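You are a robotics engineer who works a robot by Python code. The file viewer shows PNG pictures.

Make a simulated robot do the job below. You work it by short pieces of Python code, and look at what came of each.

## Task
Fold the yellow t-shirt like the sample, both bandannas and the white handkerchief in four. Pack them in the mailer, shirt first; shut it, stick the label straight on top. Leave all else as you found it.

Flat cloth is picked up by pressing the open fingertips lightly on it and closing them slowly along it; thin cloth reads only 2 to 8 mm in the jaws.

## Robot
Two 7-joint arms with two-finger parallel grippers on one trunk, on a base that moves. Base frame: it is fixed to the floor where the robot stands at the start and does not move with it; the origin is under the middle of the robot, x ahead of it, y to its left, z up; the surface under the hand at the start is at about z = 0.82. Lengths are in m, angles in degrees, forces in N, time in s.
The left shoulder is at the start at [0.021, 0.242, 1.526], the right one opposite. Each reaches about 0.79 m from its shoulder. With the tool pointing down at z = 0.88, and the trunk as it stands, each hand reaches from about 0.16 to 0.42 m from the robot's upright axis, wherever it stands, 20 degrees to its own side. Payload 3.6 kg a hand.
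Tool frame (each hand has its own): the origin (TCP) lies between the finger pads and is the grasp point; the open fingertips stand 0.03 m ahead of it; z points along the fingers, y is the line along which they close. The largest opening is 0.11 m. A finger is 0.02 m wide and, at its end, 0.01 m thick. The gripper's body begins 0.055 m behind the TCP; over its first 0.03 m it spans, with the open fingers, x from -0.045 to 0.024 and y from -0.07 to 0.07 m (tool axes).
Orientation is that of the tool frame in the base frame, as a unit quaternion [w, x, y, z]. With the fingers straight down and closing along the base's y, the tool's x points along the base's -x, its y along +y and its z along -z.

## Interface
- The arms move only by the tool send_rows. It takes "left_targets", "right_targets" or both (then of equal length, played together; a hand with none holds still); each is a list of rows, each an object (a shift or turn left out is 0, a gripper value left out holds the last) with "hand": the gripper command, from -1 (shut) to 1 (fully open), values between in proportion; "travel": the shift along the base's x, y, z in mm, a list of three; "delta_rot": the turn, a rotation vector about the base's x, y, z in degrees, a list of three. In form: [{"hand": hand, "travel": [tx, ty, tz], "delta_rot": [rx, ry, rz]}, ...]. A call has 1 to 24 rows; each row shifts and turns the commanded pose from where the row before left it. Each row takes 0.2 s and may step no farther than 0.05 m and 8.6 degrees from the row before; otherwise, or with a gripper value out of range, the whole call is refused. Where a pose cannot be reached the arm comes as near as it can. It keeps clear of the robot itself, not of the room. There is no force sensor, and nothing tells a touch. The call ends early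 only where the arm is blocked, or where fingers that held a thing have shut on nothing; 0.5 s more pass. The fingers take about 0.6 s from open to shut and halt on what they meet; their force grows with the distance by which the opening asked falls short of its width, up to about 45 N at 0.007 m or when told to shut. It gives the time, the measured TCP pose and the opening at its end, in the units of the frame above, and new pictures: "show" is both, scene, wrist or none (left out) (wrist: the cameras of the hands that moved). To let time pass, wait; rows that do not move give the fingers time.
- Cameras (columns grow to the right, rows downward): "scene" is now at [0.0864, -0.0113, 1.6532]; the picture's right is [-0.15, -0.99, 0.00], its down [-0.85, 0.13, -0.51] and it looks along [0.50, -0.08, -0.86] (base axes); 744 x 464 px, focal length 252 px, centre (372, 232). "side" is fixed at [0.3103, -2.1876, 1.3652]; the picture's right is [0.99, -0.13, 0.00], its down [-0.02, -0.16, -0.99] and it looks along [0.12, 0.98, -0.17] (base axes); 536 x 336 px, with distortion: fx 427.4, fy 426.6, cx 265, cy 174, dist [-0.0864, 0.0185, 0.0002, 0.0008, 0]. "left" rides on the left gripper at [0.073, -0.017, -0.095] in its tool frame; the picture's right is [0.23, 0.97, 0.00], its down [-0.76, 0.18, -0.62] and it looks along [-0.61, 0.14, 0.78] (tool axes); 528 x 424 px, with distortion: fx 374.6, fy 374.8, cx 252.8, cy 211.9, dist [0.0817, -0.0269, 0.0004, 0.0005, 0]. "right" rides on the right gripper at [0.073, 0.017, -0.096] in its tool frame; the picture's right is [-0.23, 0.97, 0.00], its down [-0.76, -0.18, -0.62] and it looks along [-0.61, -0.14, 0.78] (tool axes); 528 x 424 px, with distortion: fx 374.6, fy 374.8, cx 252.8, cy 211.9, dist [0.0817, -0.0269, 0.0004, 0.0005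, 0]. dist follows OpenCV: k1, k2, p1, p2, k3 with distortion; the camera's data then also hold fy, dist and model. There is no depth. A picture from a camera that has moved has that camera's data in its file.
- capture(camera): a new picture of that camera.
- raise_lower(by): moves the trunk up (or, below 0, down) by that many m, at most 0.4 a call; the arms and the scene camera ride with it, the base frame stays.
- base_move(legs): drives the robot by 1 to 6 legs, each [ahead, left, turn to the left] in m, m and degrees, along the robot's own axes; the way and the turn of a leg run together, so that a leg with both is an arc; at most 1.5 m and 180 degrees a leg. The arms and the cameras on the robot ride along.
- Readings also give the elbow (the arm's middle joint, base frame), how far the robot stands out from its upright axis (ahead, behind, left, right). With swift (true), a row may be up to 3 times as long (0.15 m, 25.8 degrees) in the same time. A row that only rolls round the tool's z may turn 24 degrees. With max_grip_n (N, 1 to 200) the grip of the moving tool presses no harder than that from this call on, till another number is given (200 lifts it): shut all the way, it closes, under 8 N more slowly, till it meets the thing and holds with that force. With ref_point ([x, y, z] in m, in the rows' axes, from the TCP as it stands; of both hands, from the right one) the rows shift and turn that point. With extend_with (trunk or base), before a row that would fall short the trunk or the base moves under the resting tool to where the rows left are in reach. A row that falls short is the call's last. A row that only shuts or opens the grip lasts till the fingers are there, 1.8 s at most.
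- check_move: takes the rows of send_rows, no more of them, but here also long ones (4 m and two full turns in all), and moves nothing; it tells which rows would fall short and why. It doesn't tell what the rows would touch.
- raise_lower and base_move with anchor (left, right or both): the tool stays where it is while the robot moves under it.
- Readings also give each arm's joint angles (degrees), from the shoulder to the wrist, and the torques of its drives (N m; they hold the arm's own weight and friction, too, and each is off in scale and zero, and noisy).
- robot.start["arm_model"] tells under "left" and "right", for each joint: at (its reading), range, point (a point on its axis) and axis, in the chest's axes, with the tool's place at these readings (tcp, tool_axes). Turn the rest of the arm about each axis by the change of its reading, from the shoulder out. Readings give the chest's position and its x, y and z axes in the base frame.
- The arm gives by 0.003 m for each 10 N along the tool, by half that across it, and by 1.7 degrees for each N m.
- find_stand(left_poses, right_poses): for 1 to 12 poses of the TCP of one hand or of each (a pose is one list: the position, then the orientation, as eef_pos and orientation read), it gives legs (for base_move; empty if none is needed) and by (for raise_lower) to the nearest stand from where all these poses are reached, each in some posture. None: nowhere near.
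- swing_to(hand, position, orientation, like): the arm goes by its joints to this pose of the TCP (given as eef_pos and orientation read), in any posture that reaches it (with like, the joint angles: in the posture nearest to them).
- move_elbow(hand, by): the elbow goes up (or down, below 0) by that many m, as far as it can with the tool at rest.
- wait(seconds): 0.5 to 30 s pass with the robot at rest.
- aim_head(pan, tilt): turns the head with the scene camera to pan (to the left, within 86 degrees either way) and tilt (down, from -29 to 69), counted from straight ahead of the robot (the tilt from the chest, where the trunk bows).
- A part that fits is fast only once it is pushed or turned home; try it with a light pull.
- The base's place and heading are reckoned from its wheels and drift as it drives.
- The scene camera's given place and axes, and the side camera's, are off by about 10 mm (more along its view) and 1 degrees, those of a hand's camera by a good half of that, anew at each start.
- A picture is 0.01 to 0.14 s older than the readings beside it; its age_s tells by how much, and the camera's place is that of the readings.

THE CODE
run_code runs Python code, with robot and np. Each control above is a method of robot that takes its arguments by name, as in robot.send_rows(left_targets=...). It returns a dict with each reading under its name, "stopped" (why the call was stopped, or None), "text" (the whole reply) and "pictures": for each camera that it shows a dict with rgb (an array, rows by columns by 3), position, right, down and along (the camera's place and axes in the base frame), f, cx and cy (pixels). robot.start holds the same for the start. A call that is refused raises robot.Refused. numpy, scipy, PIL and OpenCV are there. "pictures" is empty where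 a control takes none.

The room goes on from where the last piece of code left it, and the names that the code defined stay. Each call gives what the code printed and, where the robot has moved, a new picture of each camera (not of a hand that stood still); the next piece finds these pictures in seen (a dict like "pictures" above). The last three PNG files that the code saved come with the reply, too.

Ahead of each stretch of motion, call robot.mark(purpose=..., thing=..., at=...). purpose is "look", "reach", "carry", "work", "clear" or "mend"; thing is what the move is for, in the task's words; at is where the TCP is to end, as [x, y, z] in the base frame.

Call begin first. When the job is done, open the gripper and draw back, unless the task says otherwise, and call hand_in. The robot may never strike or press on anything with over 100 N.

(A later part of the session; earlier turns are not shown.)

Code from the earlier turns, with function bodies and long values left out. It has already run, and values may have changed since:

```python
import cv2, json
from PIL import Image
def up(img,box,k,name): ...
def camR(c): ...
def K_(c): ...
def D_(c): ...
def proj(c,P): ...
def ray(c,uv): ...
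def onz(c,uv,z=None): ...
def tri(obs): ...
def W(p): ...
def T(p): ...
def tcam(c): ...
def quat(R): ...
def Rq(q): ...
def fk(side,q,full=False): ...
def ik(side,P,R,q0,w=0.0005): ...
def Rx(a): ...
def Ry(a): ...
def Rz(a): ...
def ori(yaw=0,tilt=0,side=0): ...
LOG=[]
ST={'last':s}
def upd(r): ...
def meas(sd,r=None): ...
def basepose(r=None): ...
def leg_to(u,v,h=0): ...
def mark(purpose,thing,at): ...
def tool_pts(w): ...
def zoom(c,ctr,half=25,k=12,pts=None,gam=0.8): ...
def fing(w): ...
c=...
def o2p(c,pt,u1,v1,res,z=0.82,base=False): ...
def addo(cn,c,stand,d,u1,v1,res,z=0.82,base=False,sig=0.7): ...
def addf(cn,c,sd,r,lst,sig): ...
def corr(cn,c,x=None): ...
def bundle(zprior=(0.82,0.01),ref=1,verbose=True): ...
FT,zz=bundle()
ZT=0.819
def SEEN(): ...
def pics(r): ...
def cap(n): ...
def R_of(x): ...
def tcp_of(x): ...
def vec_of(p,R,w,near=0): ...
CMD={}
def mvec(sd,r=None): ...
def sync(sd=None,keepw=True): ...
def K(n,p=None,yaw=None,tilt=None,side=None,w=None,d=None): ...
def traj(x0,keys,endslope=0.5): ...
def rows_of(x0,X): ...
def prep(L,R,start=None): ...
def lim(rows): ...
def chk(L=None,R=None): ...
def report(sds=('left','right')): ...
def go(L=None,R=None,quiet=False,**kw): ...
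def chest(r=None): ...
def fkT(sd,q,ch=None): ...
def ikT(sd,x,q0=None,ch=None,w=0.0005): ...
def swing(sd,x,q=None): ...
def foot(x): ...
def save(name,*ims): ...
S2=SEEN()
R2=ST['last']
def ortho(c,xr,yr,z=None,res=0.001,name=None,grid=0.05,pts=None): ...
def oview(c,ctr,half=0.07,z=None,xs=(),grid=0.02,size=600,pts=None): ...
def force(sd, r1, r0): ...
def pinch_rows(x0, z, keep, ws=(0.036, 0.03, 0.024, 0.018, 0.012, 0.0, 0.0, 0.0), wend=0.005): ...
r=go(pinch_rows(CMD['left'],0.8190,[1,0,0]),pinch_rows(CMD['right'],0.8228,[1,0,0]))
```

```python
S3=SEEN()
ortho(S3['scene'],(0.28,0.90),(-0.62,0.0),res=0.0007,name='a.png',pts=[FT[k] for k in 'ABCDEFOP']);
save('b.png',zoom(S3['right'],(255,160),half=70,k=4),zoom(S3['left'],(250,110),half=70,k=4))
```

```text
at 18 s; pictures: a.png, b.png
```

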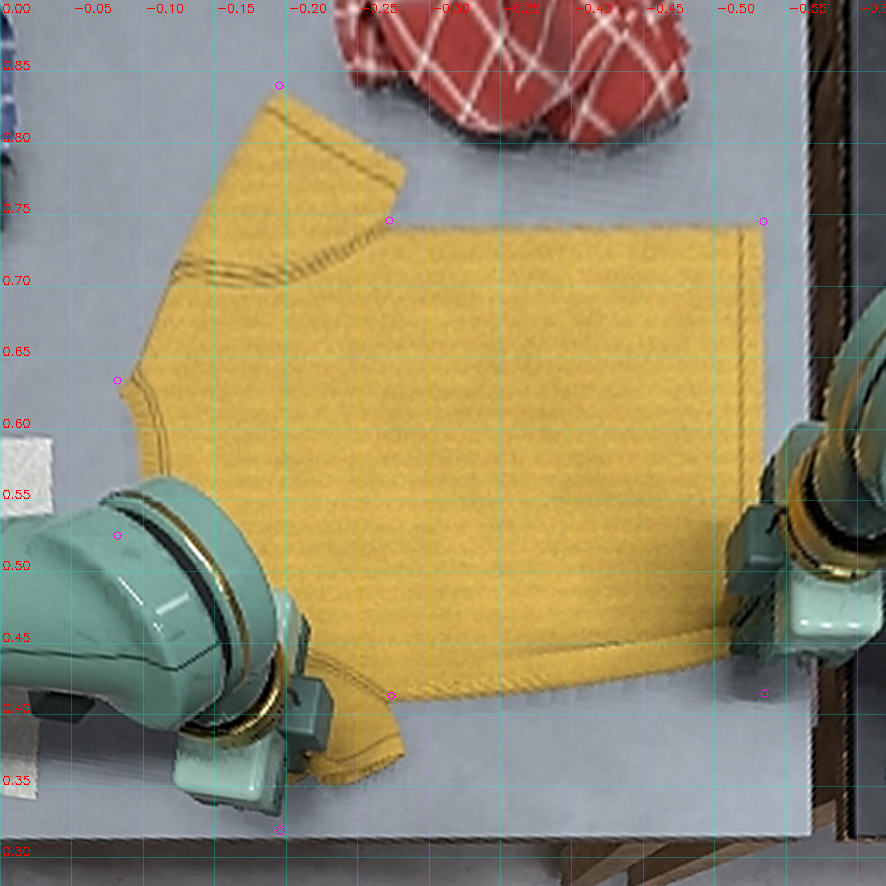

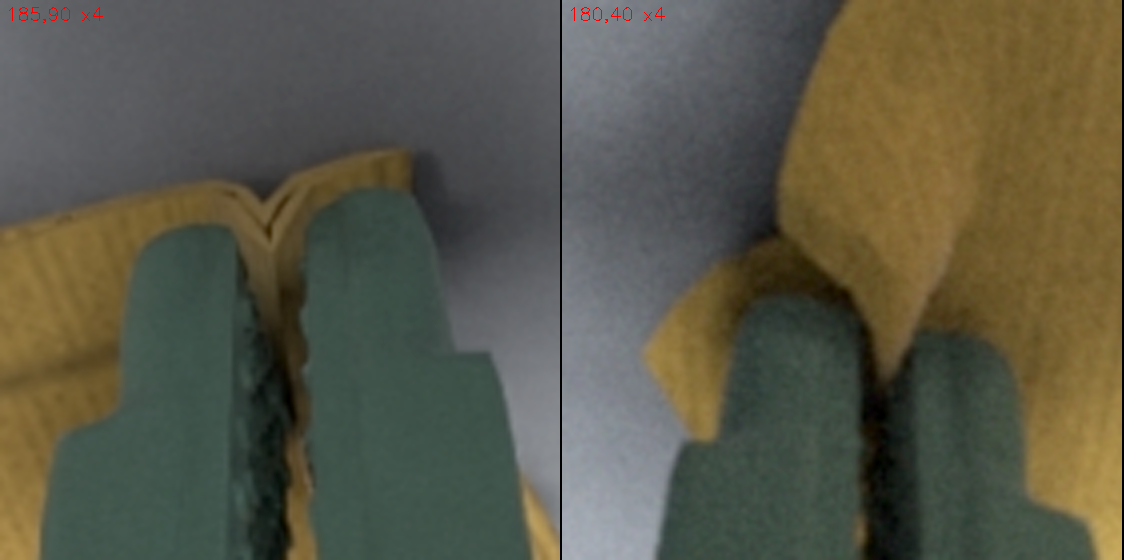

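```python
def arc_rows(x0,x1,h,n,lift=0.0):
    x0=np.array(x0,float);x1=np.array(x1,float);X=[]
    for i in range(1,n+1):
        t=i/n; a=0.5*t+0.5*(3*t*t-2*t**3); th=np.pi*a; f=(1-np.cos(th))/2
        f=0.75*f+0.25*a
        x=x0+(x1-x0)*f; x[2]+=h*np.sin(th); x[3:6]=x0[3:6]+(x1-x0)[3:6]*a; X.append(x)
    return np.array(X)
XL=arc_rows(CMD['left'],[0.603,-0.203,0.832,-82,0,-15,0],0.08,16)
XR=arc_rows(CMD['right'],[0.521,-0.519,0.834,90,0,25,0],0.026,16)
r=go(XL,XR)
S4=SEEN(); ortho(S4['scene'],(0.28,0.90),(-0.62,0.0),res=0.0007,name='a.png',pts=[FT[k] for k in 'ABCDEFOP']);
```

```text
TEXT: ["left joints allow a turn about the tool's z of: [170.0, -200.0]", "right joints allow a turn about the tool's z of: [210.0, -190.0]"]
L tip [ 0.603  -0.202   0.8312] ang [-82.   -0.1 -15.1] w 0.0036 | err mm [-0.   1.  -0.8] deg [-0.  -0.1 -0.1] 
   q [71.5, 13.2, -74.1, 57.0, 113.7, -115.2, -2.4] tq [16.81, 0.61, 8.01, 3.8, -0.16, -0.18, -0.07] elb [ 0.43 -0.02  1.09]
R tip [ 0.5204 -0.5195  0.8327] ang [90.  -0.2 25. ] w 0.0047 | err mm [-0.6 -0.5 -1.3] deg [-0.  -0.2 -0. ] 
   q [62.9, 31.7, -68.3, 78.6, 127.2, -132.3, 2.6] tq [15.21, 2.19, 5.72, 2.68, 0.16, -0.03, -0.05] elb [ 0.38 -0.69  1.07]
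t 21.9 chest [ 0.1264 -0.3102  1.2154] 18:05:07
at 22 s; pictures: scene, right, left, side, a.png
```

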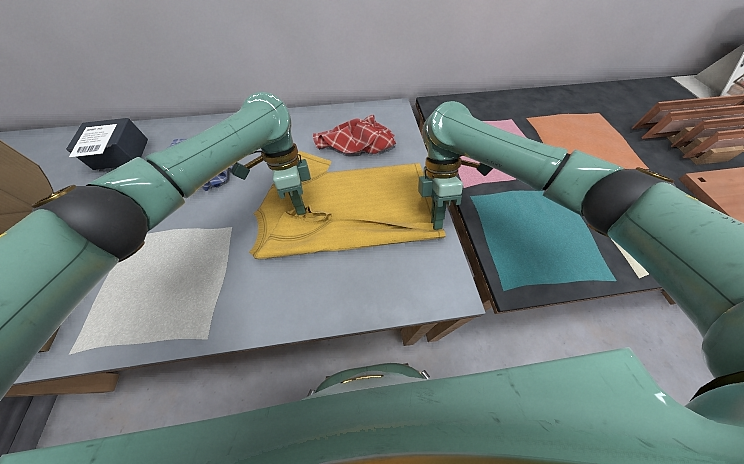

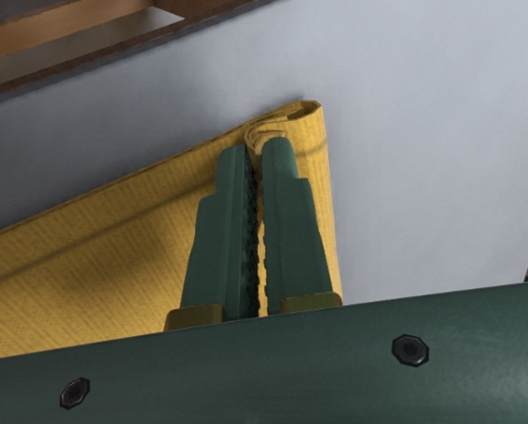

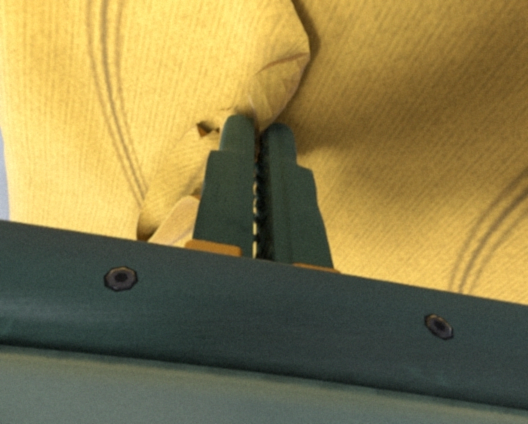

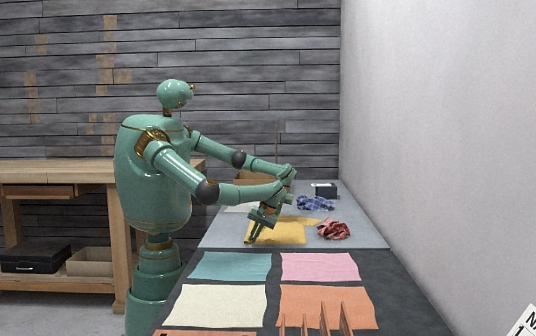

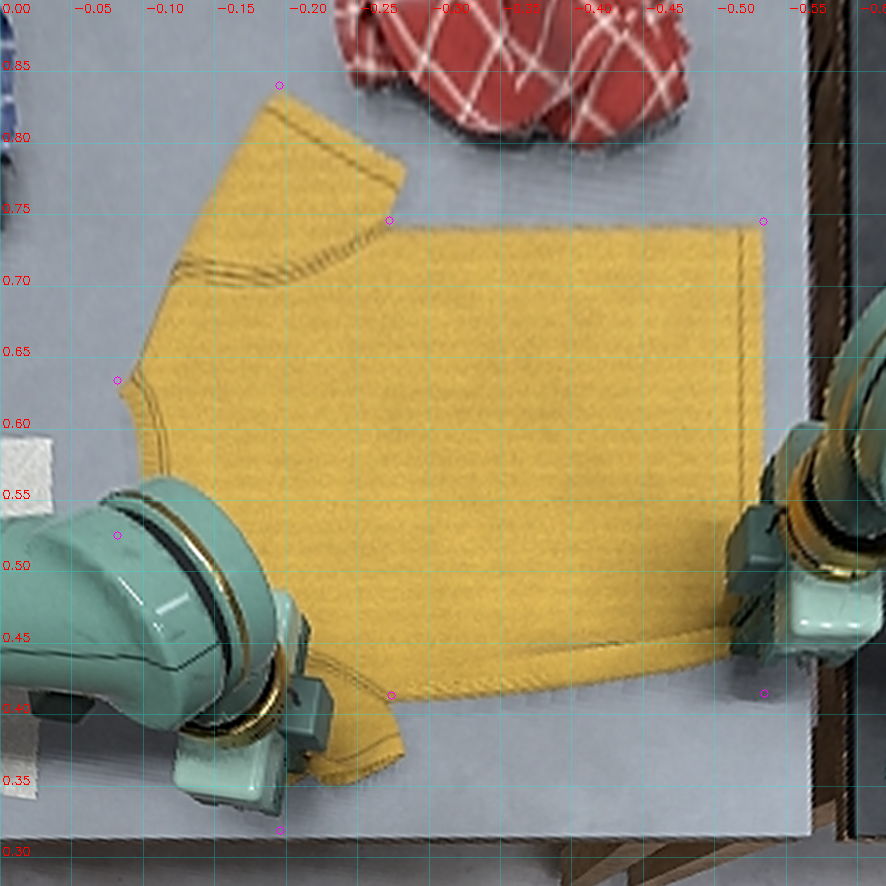

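```python
S4=SEEN(); ortho(S4['scene'],(0.40,0.90),(-0.62,0.0),res=0.0006,name='a.png',z=0.822,pts=[FT[k] for k in 'ABCDEFOP']);
save('b.png',zoom(S4['right'],(265,150),half=70,k=4),zoom(S4['left'],(230,130),half=130,k=2))
```

```text
at 22 s; pictures: a.png, b.png
```

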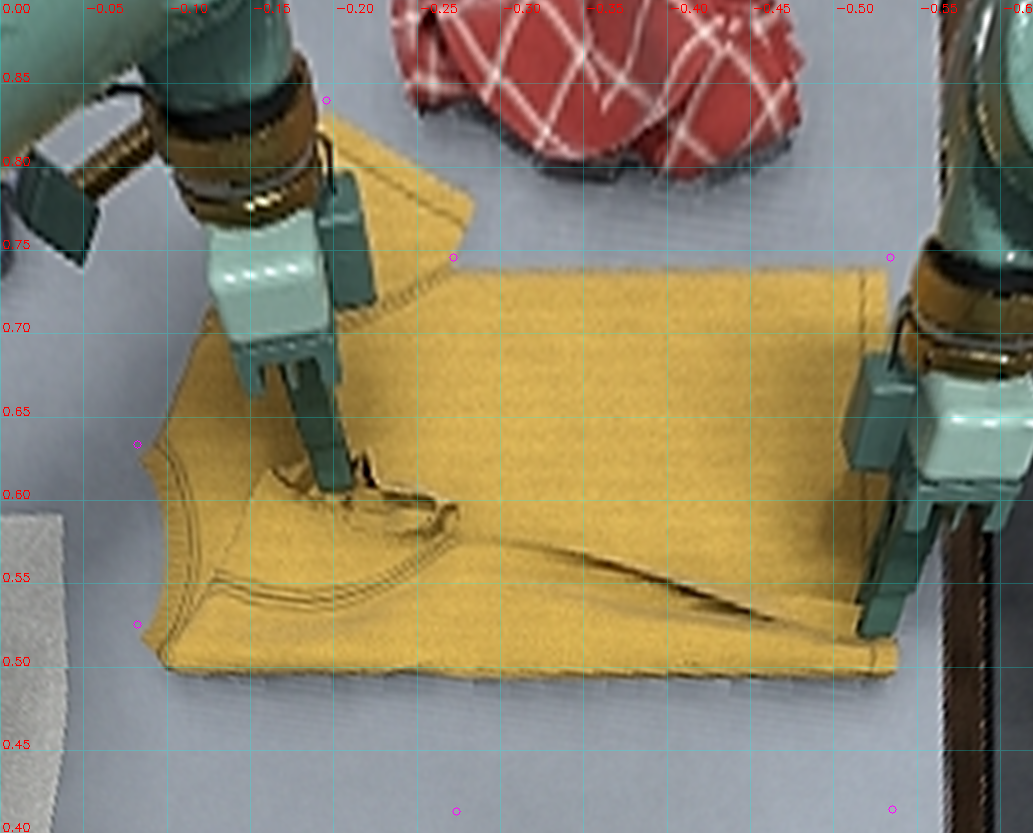

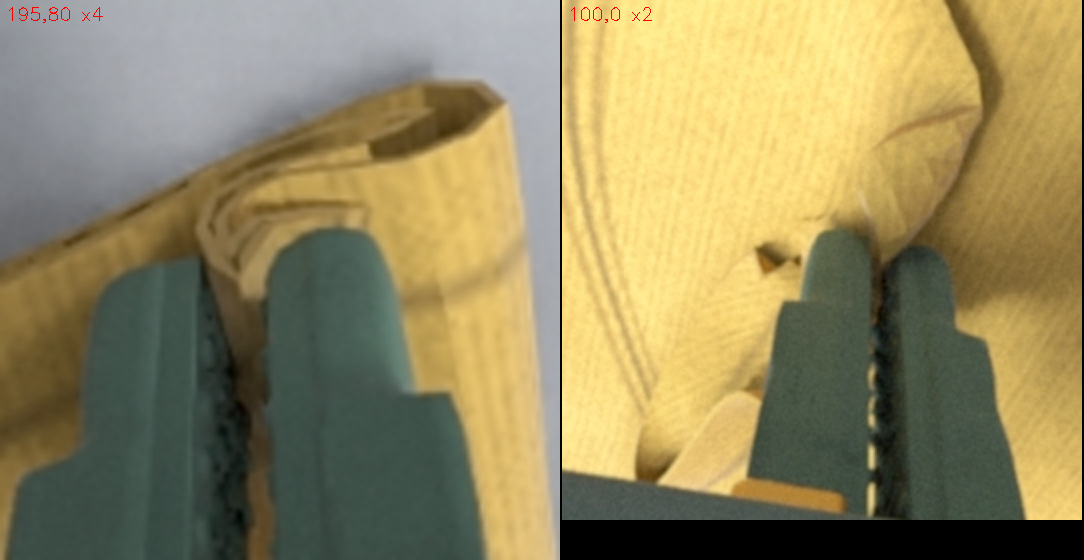

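```python
mark('clear','yellow t-shirt',[0.68,-0.2,0.91])
L=[K(2,[0.594,-0.203,0.831]),K(3,[0.606,-0.201,0.832],w=0.028),K(4,[0.65,-0.196,0.836],side=-5,w=0.032),K(5,[0.70,-0.18,0.885],yaw=-62,tilt=18,side=0,w=0.036)]
R=[K(2,[0.513,-0.519,0.835]),K(3,[0.524,-0.519,0.839],w=0.028),K(4,[0.57,-0.519,0.840],side=12,w=0.032),K(5,[0.645,-0.52,0.88],yaw=68,tilt=8,side=0,w=0.036)]
_=chk(L,R)
for sd,x in (('left',[0.80,-0.195,0.82,-40,40,0,0]),('left',[0.795,-0.195,0.82,-33,40,0,0]),('left',[0.795,-0.195,0.82,-33,35,0,0]),('left',[0.795,-0.195,0.82,-45,45,0,0]),('right',[0.72,-0.515,0.823,45,15,0,0]),('right',[0.72,-0.515,0.823,60,15,0,0]),('right',[0.72,-0.515,0.823,90,0,0,0])):
    q2,e,er=ikT(sd,np.array(x)); print(x,q2.round(),round(e,1),round(er,1))
```

```text
rows 14 {'left': (np.float64(16.9), np.float64(7.5)), 'right': (np.float64(19.0), np.float64(7.0))}
every row is in reach
[0.8, -0.195, 0.82, -40, 40, 0, 0] [ 66.  10. -57.  33.  85. -49. -20.] 0.0 0.0
[0.795, -0.195, 0.82, -33, 40, 0, 0] [ 64.  13. -60.  44.  74. -47.   0.] 0.0 0.0
[0.795, -0.195, 0.82, -33, 35, 0, 0] [ 67.  10. -60.  38.  76. -53.   0.] 0.0 0.0
[0.795, -0.195, 0.82, -45, 45, 0, 0] [ 65.  13. -59.  35.  96. -45. -33.] 0.0 0.0
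[0.72, -0.515, 0.823, 45, 15, 0, 0] [ 66.  23. -59.  53.  88. -85.   3.] 0.0 0.0
[0.72, -0.515, 0.823, 60, 15, 0, 0] [ 67.  21. -57.  47.  91. -88. -16.] 0.0 0.0
[0.72, -0.515, 0.823, 90, 0, 0, 0] [ 75.   6. -61.  23.  86. -95. -47.] 0.0 0.0
at 22 s; pictures: scene, side
```

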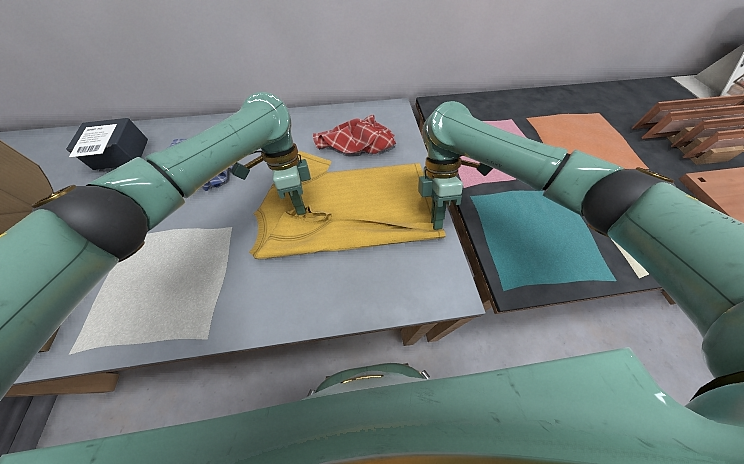

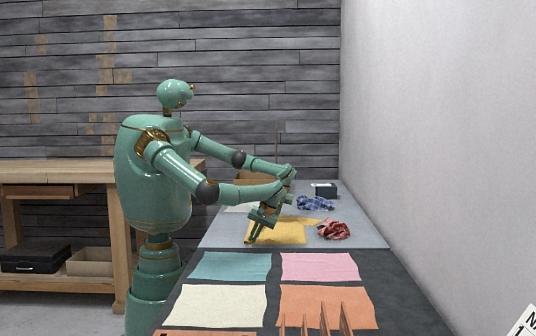

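```python
L=[K(2,[0.594,-0.203,0.831]),K(3,[0.606,-0.201,0.831],side=-5,w=0.028),K(4,[0.65,-0.196,0.832],side=0,w=0.032),K(6,[0.73,-0.185,0.875],yaw=-52,tilt=25,side=0,w=0.036)]
R=[K(2,[0.513,-0.519,0.835]),K(3,[0.524,-0.519,0.836],side=12,w=0.028),K(4,[0.57,-0.519,0.834],side=0,w=0.032),K(6,[0.675,-0.519,0.862],w=0.036)]
r=go(L,R)
c=cap('scene'); ortho(c,(0.40,0.90),(-0.62,0.0),res=0.0006,name='a.png',z=0.822);
```

```text
Traceback (most recent call last):
  File "code21", line 4, in <module>
    r=go(L,R)
  File "code10", line 66, in go
    assert all(a<=50*f and b<=8.6*f for a,b in lm.values()),lm
           ~~~^^^^^^^^^^^^^^^^^^^^^^^^^^^^^^^^^^^^^^^^^^^^^
AssertionError: {'left': (np.float64(17.4), np.float64(8.9)), 'right': (np.float64(21.6), np.float64(5.5))}
at 22 s; pictures: none, as the robot has not moved
```

```python
L[-1]['n']=7;R[-1]['n']=7
r=go(L,R)
c=cap('scene'); ortho(c,(0.40,0.90),(-0.62,0.0),res=0.0006,name='a.png',z=0.822);
```

```text
TEXT: ["left joints allow a turn about the tool's z of: [170.0, -170.0]", "right joints allow a turn about the tool's z of: [190.0, -150.0]"]
L tip [ 0.7307 -0.1844  0.8736] ang [-52.1  24.9   0.3] w 0.0367 | err mm [ 0.7  0.6 -1.4] deg [-0.1 -0.1  0.3] 
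   q [68.6, 21.4, -61.3, 61.0, 90.1, -80.0, 1.5] tq [16.79, 1.95, 8.59, 4.79, -0.05, 0.1, -0.21] elb [0.42 0.02 1.08]
R tip [ 0.6748 -0.5192  0.8606] ang [89.8 -0.3  0.2] w 0.0346 | err mm [-0.2 -0.2 -1.4] deg [-0.2 -0.3  0.2] 
   q [66.8, 21.2, -55.4, 61.2, 93.2, -115.9, -21.1] tq [17.86, 1.49, 5.15, 3.71, -0.04, 0.01, -0.02] elb [ 0.41 -0.64  1.08]
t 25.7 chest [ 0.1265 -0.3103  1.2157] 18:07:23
at 26 s; pictures: scene, right, left, side, a.png
```

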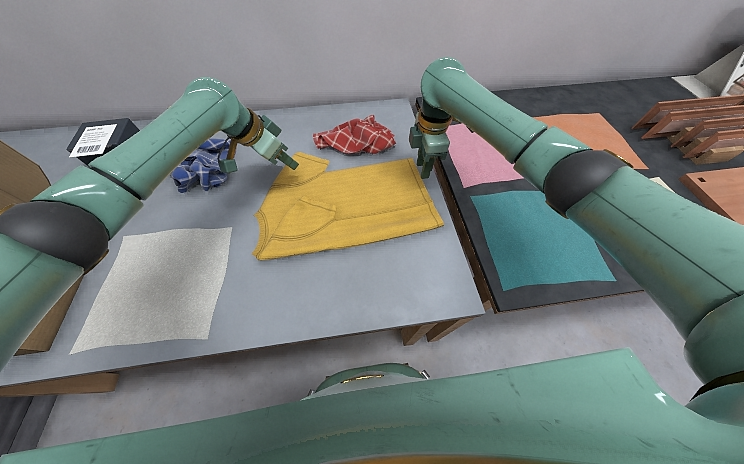

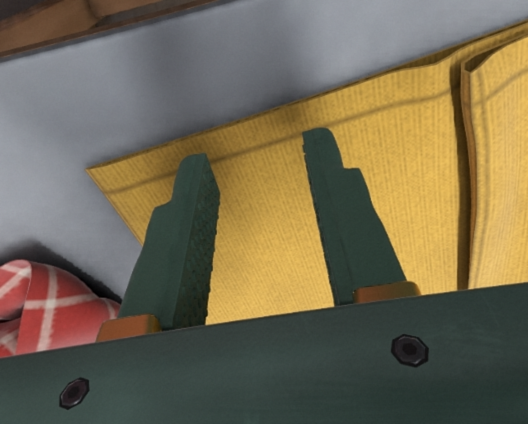

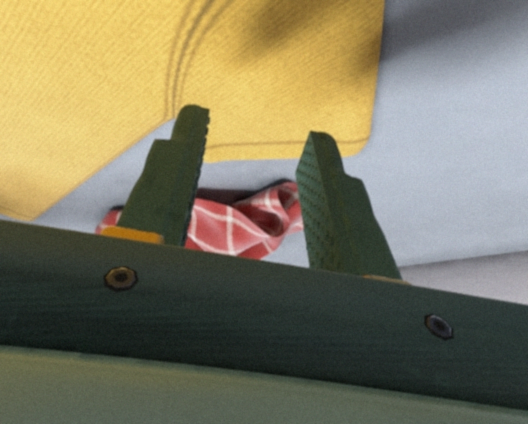

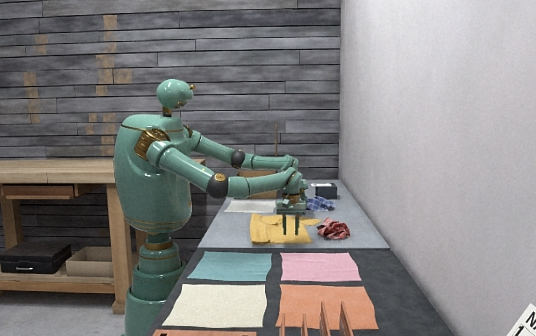

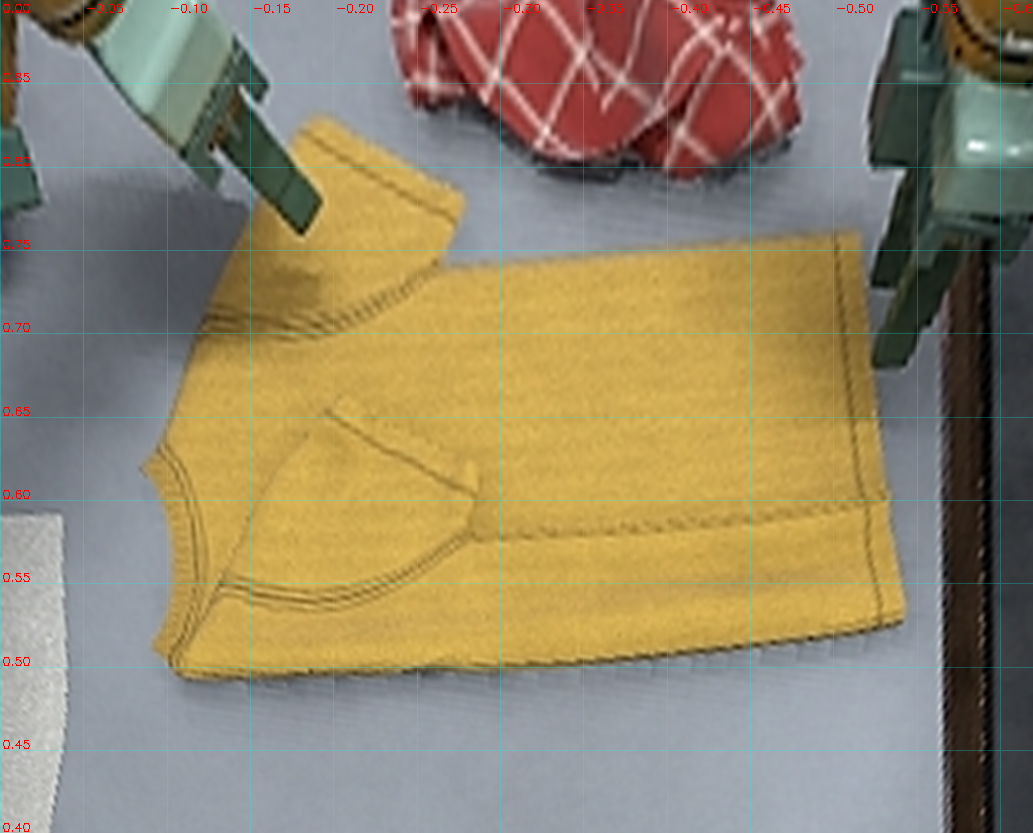

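```python
S5=SEEN()
gL=np.array([0.803,-0.193,0.82,-31,38,0,0.034]); gR=np.array([0.741,-0.497,0.823,49,16,0,0.028])
save('a.png',oview(S5['left'],gL,xs=[gL],z=0.821),oview(S5['right'],gR,xs=[gR],z=0.8235))
save('b.png',oview(S5['scene'],gL,xs=[gL],z=0.821),oview(S5['scene'],gR,xs=[gR],z=0.821))
for sd,x in(('left',gL),('right',gR)): print(ikT(sd,x))
```

```text
(array([ 65.7991,  10.1776, -59.3358,  37.5722,  73.4126, -48.64  ,   0.0554]), np.float64(0.00013946731756434635), np.float64(5.9363771499829375e-05))
(array([ 68.8801,  15.6929, -57.4907,  40.4478,  87.0838, -83.0261,  -8.1484]), np.float64(6.17776243873224e-05), np.float64(5.7731542332603346e-05))
at 26 s; pictures: a.png, b.png
```

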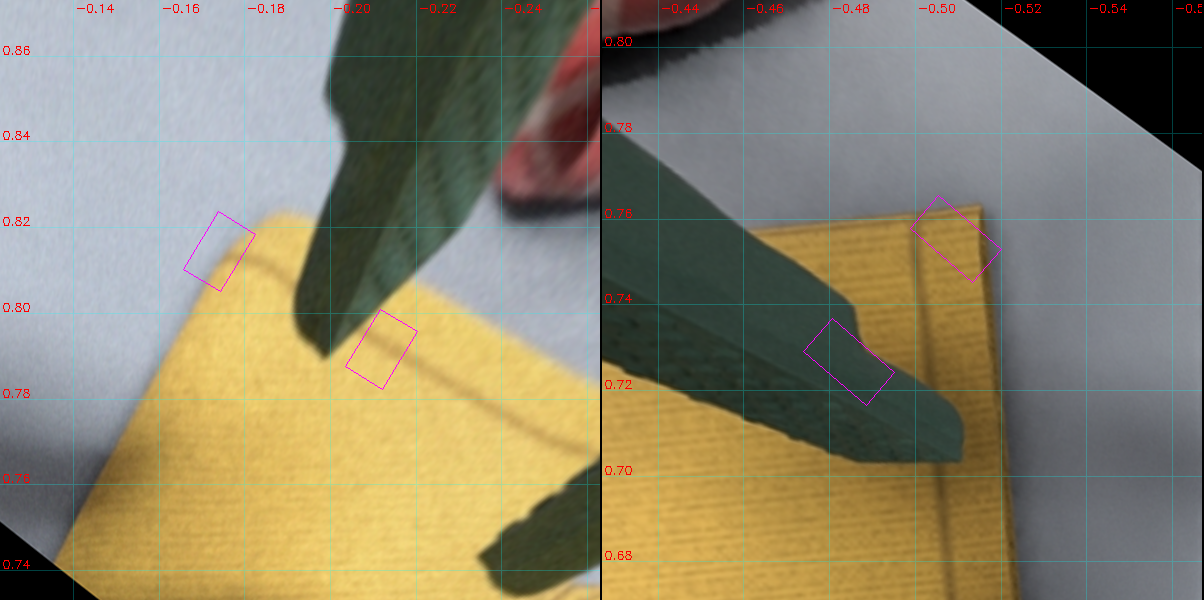

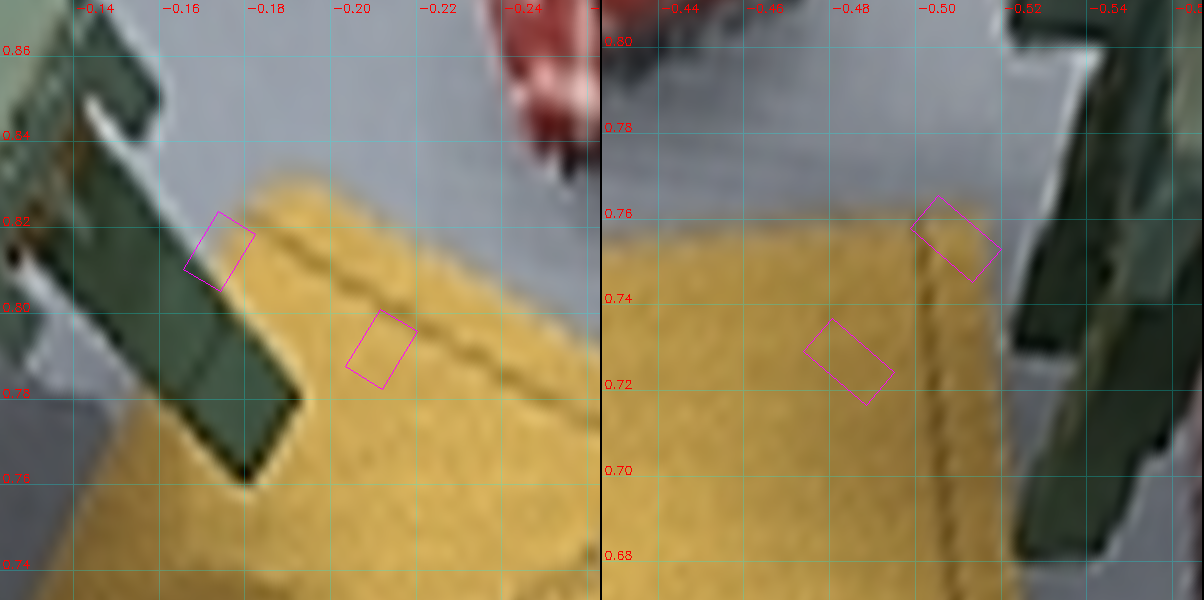

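```python
mark('reach','yellow t-shirt',[0.785,-0.19,0.85])
L=[K(6,[0.799,-0.198,0.842],yaw=-31,tilt=38,w=0.034),K(4,[0.799,-0.198,0.8265])]
R=[K(7,[0.742,-0.497,0.841],yaw=49,tilt=16,w=0.028),K(3,[0.742,-0.497,0.8268])]
r=go(L,R)
```

```text
TEXT: ["left joints allow a turn about the tool's z of: [180.0, -180.0]", "right joints allow a turn about the tool's z of: [180.0, -160.0]"]
L tip [ 0.7988 -0.1979  0.826 ] ang [-31.1  38.    0. ] w 0.0338 | err mm [-0.2  0.1 -0.5] deg [-0.1 -0.   0. ] 
   q [65.2, 11.3, -59.2, 41.6, 71.5, -50.4, 3.9] tq [17.58, 0.22, 6.58, 5.41, -0.13, 0.23, -0.13] elb [ 0.42 -0.03  1.06]
R tip [ 0.7422 -0.4979  0.8282] ang [49.  15.9 -0.2] w 0.0284 | err mm [ 0.2 -0.9  1.4] deg [-0.  -0.1 -0.2] 
   q [67.1, 14.2, -49.1, 40.8, 81.3, -87.1, -7.8] tq [14.69, 1.19, 2.51, 2.82, 0.11, -0.01, 0.01] elb [ 0.42 -0.61  1.08]
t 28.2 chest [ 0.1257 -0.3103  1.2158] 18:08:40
at 28 s; pictures: scene, right, left, side
```

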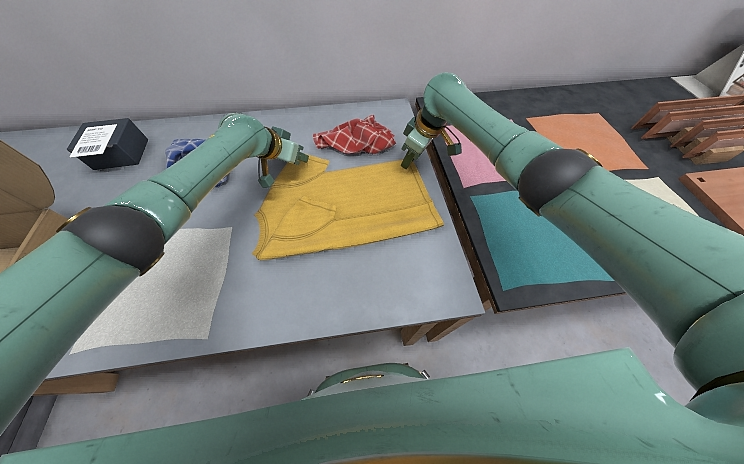

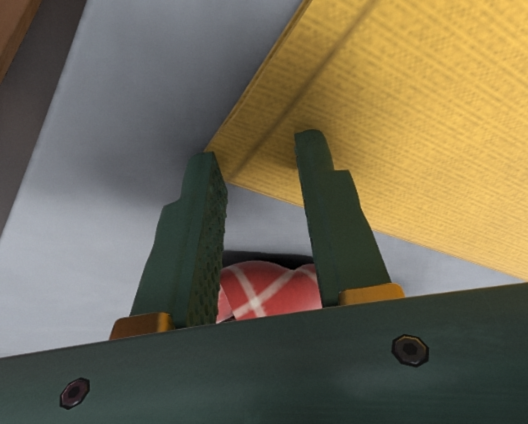

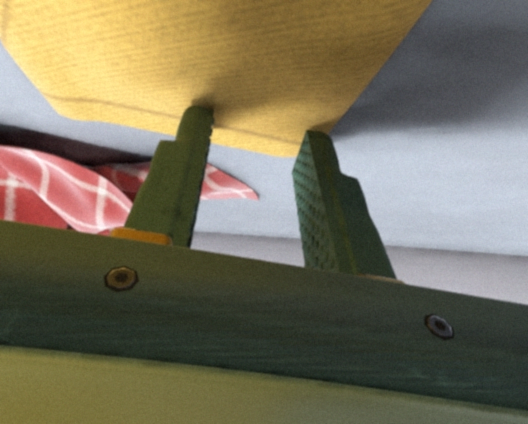

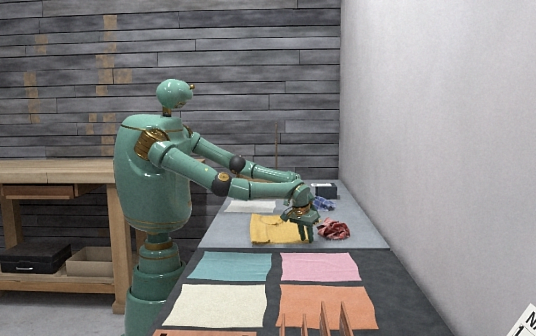

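```python
def upd(r):
    ST['last']=r; LOG.append({k:v for k,v in r.items() if k not in('pictures',)})
    if r.get('stopped'): print('STOPPED:',r['stopped'])
    return r
def pinch_rows(x0,z,keep,step=0.006,wend=0.005,n=None,hold=2):
    w0=x0[6]; m=max(1,int(round((w0-0.012)/step))) if n is None else n
    ws=[w0]+list(np.linspace(w0,0.012,m+1)[1:])+[0.0]*(1+hold)
    X=[];y=R_of(x0)[:,1]; y=y*[1,1,0]
    sg=0 if keep is None else np.sign(np.dot(y,keep))
    for i,w in enumerate(ws):
        wl=ws[min(i+1,len(ws)-1)]
        x=np.array(x0,float); x[2]=z; x[:3]+=sg*y*(w0-max(wl,wend))/2; x[6]=w; X.append(x)
    return np.array(X)
mark('work','yellow t-shirt',[0.55,-0.2,0.86])
r=go(pinch_rows(CMD['left'],0.8250,[-0.5,-0.85,0],n=4),pinch_rows(CMD['right'],0.8272,[-0.7,0.7,0],n=4))
c=cap('scene'); ortho(c,(0.40,0.90),(-0.62,0.0),res=0.0006,name='a.png',z=0.822);
```

```text
TEXT: ["left joints allow a turn about the tool's z of: [180.0, -170.0]", "right joints allow a turn about the tool's z of: [180.0, -160.0]"]
L tip [ 0.7913 -0.2101  0.8241] ang [-31.1  38.    0. ] w 0.0036 | err mm [-0.2  0.4 -0.9] deg [-0.1 -0.   0. ] 
   q [64.2, 11.7, -60.1, 45.2, 68.8, -50.9, 8.4] tq [16.57, 0.48, 6.57, 4.54, -0.17, 0.19, -0.14] elb [ 0.41 -0.03  1.06]
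R tip [ 0.7341 -0.4895  0.8286] ang [48.9 16.1 -0.1] w 0.0004 | err mm [ 0.8 -0.1  1.4] deg [-0.1  0.1 -0.1] 
   q [65.2, 15.6, -49.4, 46.4, 81.4, -88.4, -4.0] tq [15.74, 0.49, 2.87, 2.86, 0.23, -0.06, -0.01] elb [ 0.42 -0.61  1.07]
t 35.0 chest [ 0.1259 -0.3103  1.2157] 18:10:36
at 35 s; pictures: scene, right, left, side, a.png
```

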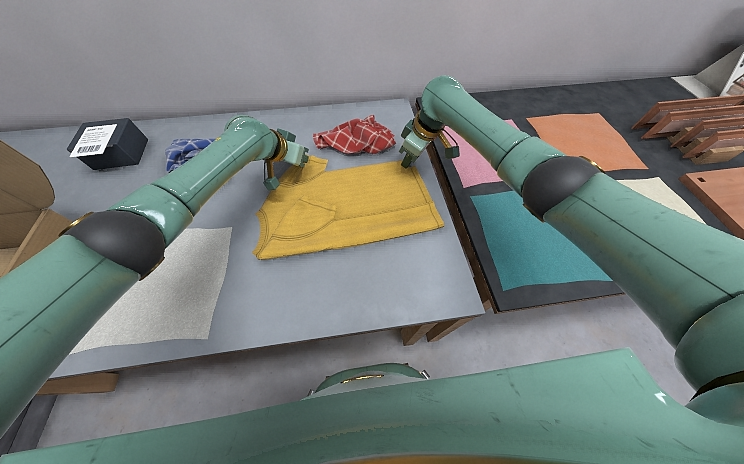

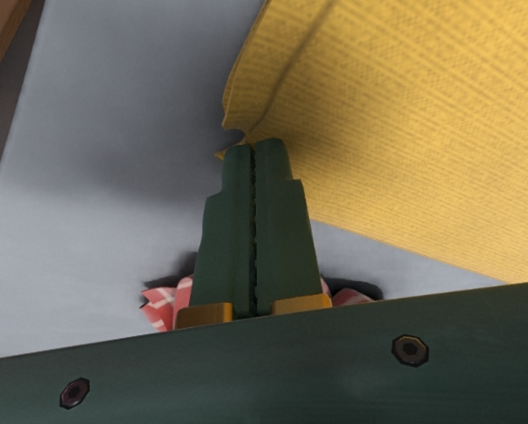

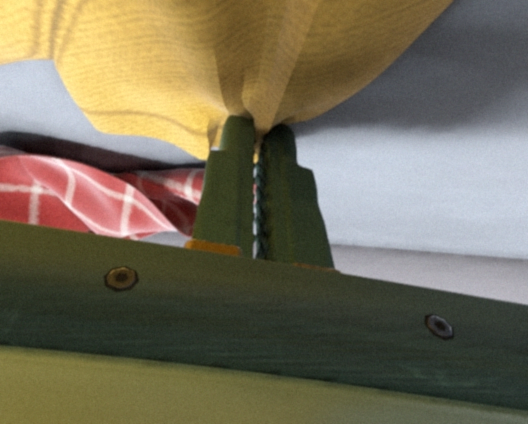

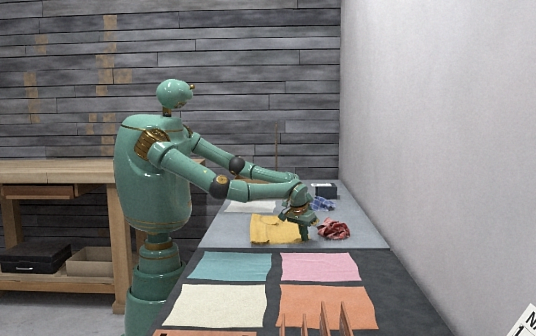

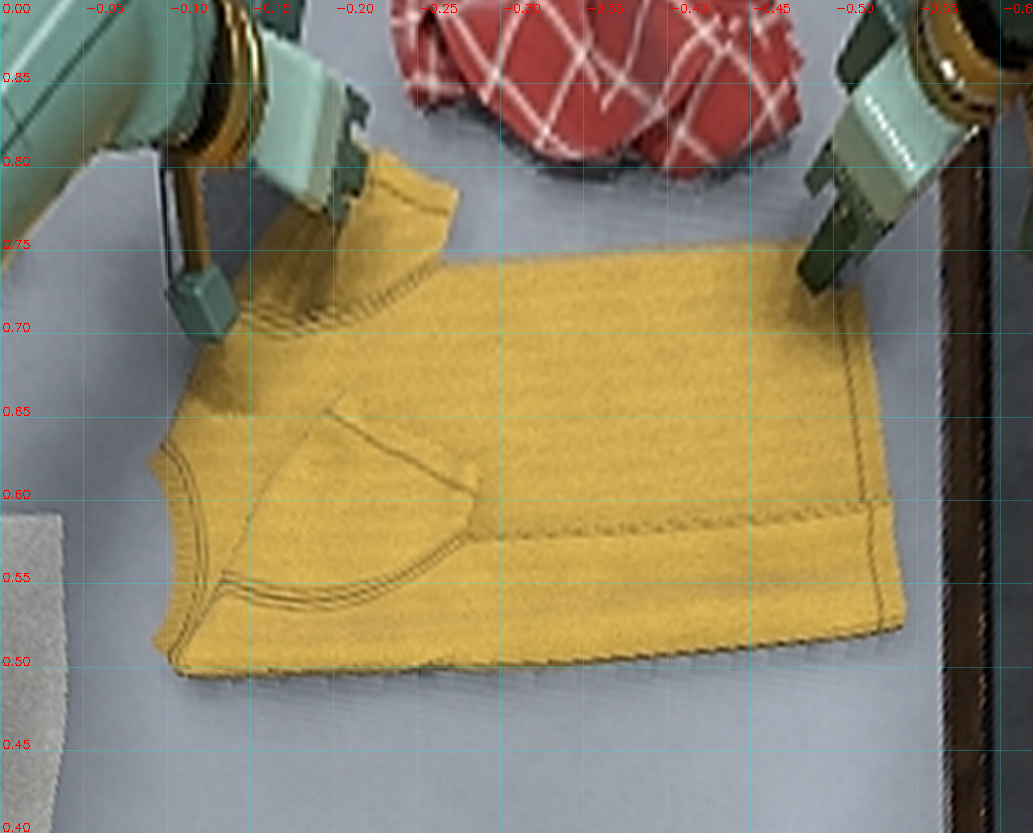

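```python
S6=SEEN()
save('a.png',zoom(S6['right'],(255,150),half=70,k=6,gam=0.6))
print(LOG[-1]['text'])
```

```text
time_s: 35.0
left_eef_pos: [0.7357, -0.3168, 0.8477]
left_orientation: [0.306, 0.323, 0.889, -0.111]
left_grip_width: 0.0036
left_joint angles: [64.2, 11.7, -60.1, 45.2, 68.8, -50.9, 8.4]
left_joint torques: [16.57, 0.48, 6.57, 4.54, -0.17, 0.19, -0.14]
left_elbow: [0.4051, -0.0929, 1.057]
right_eef_pos: [0.6442, -0.6014, 0.8574]
right_orientation: [0.132, -0.339, 0.93, 0.047]
right_grip_width: 0.0004
right_joint angles: [65.2, 15.6, -49.4, 46.4, 81.4, -88.4, -4.0]
right_joint torques: [15.74, 0.49, 2.87, 2.86, 0.23, -0.06, -0.01]
right_elbow: [0.317, -0.6709, 1.0679]
left joints allow a turn about the tool's z of: [180.0, -170.0]
right joints allow a turn about the tool's z of: [180.0, -160.0]
trunk travel left (down, up): [-0.329, 0.434]
robot x, y, heading: [0.034, -0.3169, -8.7]
stands out: [0.72, 0.3, 0.36, 0.38]
chest position: [0.0769, -0.3259, 1.2157]
chest axes: [[0.9809, -0.1506, -0.1227], [0.1517, 0.9884, 0.0], [0.1213, -0.0186, 0.9924]]
head pan, tilt: [-8.8, 59.3]
at 35 s; pictures: a.png
```

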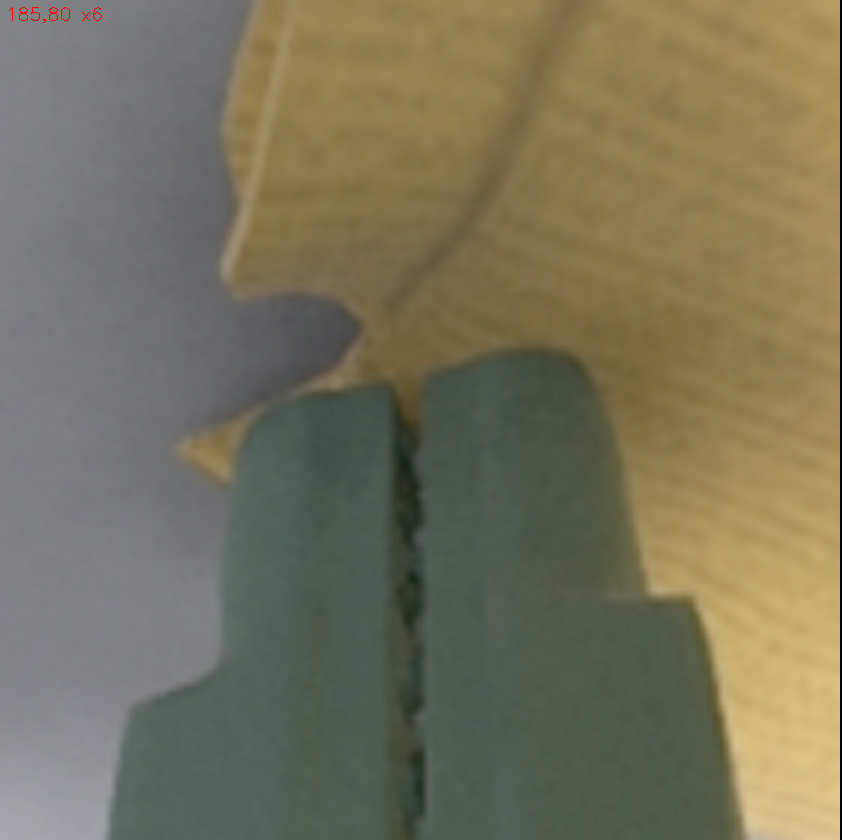

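```python
mark('mend','yellow t-shirt',[0.73,-0.49,0.855])
R=[K(2,d=[0,0,0.012],w=0.014),K(3,[0.731,-0.488,0.838],yaw=60,tilt=8,w=0.036),K(3,[0.731,-0.488,0.8262])]
r=go(None,R)
c=cap('right'); save('a.png',oview(c,CMD['right'],xs=[mvec('right')],z=0.8245))
```

```text
TEXT: ["right joints allow a turn about the tool's z of: [190.0, -150.0]"]
R tip [ 0.7314 -0.4886  0.8272] ang [59.9  8.1  0.1] w 0.0364 | err mm [ 0.4 -0.6  1. ] deg [-0.1  0.1  0.1] 
   q [72.0, 7.3, -51.2, 28.6, 81.8, -92.9, -17.9] tq [17.29, 0.1, 2.1, 3.09, -0.01, 0.12, -0.06] elb [ 0.44 -0.57  1.1 ]
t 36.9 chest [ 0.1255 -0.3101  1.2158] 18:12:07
at 37 s; pictures: scene, right, side, a.png
```

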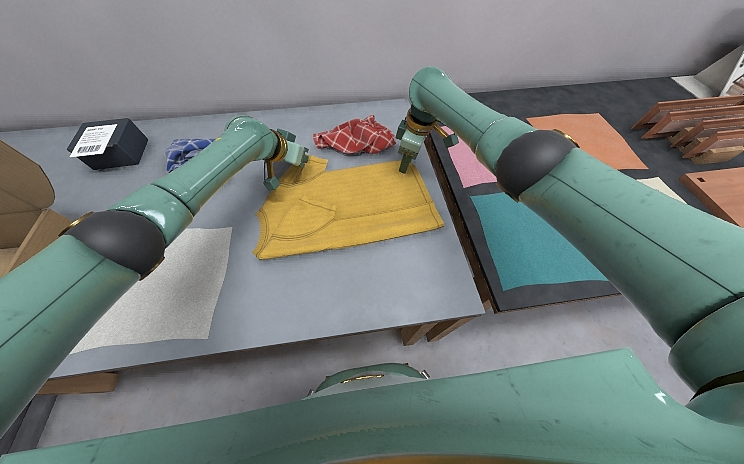

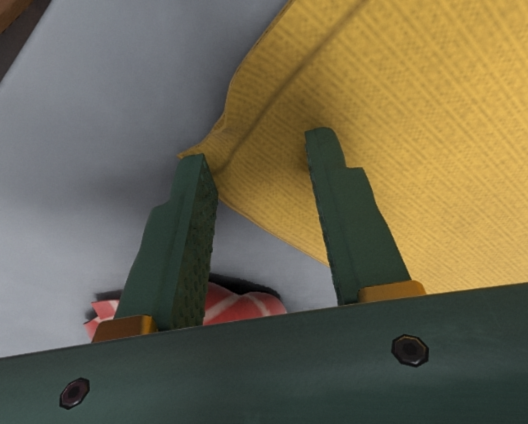

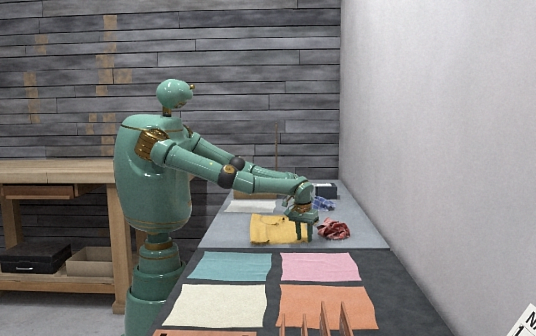

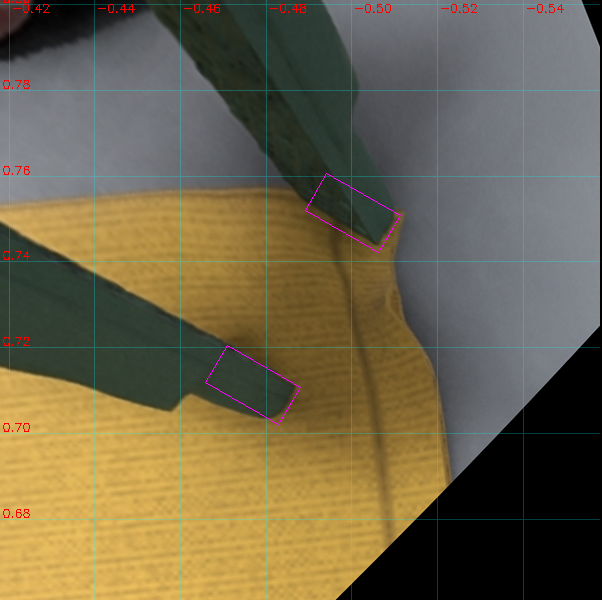

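```python
r=go(None,pinch_rows(CMD['right'],0.8272,[-0.87,0.5,0],n=5,hold=1))
```

```text
TEXT: ["right joints allow a turn about the tool's z of: [180.0, -160.0]"]
R tip [ 0.7177 -0.4807  0.8272] ang [60.1  7.6  0.2] w 0.0036 | err mm [ 0.1 -0.5 -0. ] deg [ 0.1 -0.4  0.2] 
   q [68.5, 10.7, -51.5, 39.8, 82.6, -97.3, -10.4] tq [17.59, 0.26, 3.1, 3.14, 0.13, -0.04, -0.03] elb [ 0.43 -0.59  1.08]
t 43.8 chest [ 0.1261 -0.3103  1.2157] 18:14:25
at 44 s; pictures: scene, right, side
```

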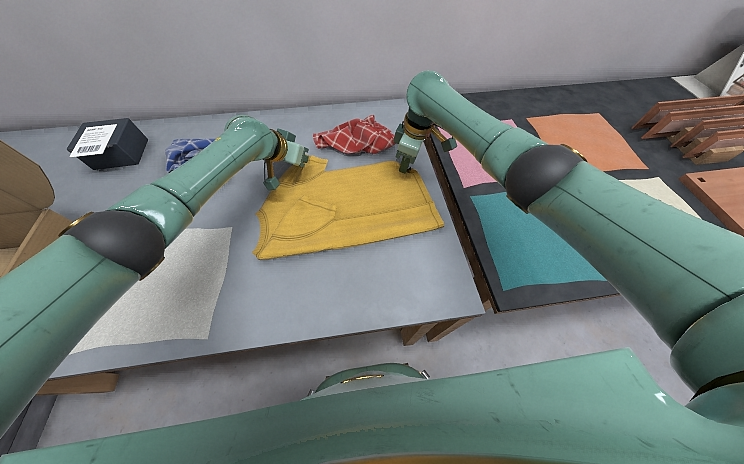

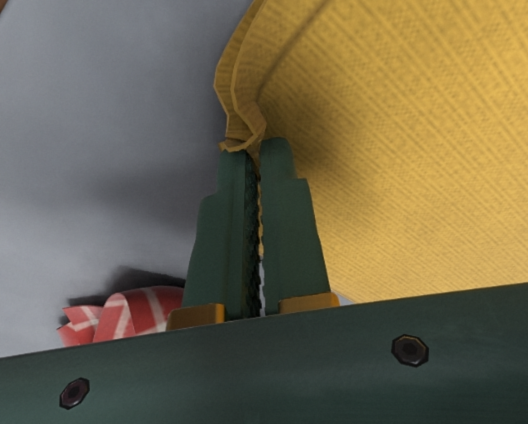

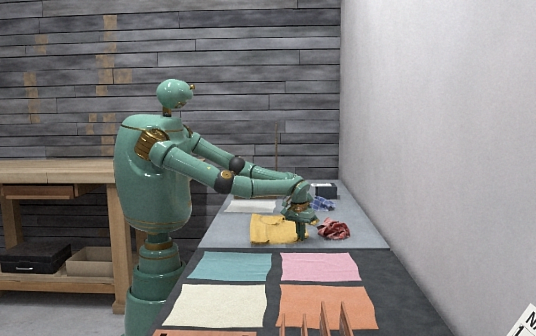

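```python
mark('work','yellow t-shirt',[0.57,-0.22,0.867])
XL=arc_rows(CMD['left'],[0.572,-0.221,0.838,-138,0,18,0],0.078,20)
XR=arc_rows(CMD['right'],[0.672,-0.484,0.839,122,0,-22,0],0.022,20)
_=chk(XL,XR)
r=go(XL,XR)
c=cap('scene'); ortho(c,(0.40,0.90),(-0.62,0.0),res=0.0006,name='a.png',z=0.824);
```

```text
rows 20 {'left': (np.float64(19.0), np.float64(6.8)), 'right': (np.float64(4.9), np.float64(4.0))}
every row is in reach
TEXT: ["left joints allow a turn about the tool's z of: [120.0, -220.0]", "right joints allow a turn about the tool's z of: [260.0, -110.0]"]
L tip [ 0.572  -0.2205  0.8367] ang [-138.2    0.1   18. ] w 0.0032 | err mm [-0.   0.5 -1.3] deg [-0.2  0.1 -0. ] 
   q [59.5, 32.3, -71.7, 100.8, 80.4, -89.0, -48.9] tq [13.04, 2.08, 10.19, 3.95, -0.22, 0.03, -0.18] elb [0.37 0.07 1.05]
R tip [ 0.6714 -0.4842  0.8375] ang [121.9  -0.2 -22.1] w 0.0032 | err mm [-0.6 -0.2 -1.5] deg [-0.1 -0.2 -0.1] 
   q [53.9, 30.8, -53.5, 83.6, 75.1, -86.8, -56.9] tq [15.66, 2.68, 6.01, 3.55, -0.02, 0.18, -0.04] elb [ 0.36 -0.69  1.04]
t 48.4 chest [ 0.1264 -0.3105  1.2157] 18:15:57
at 49 s; pictures: scene, right, left, side, a.png
```

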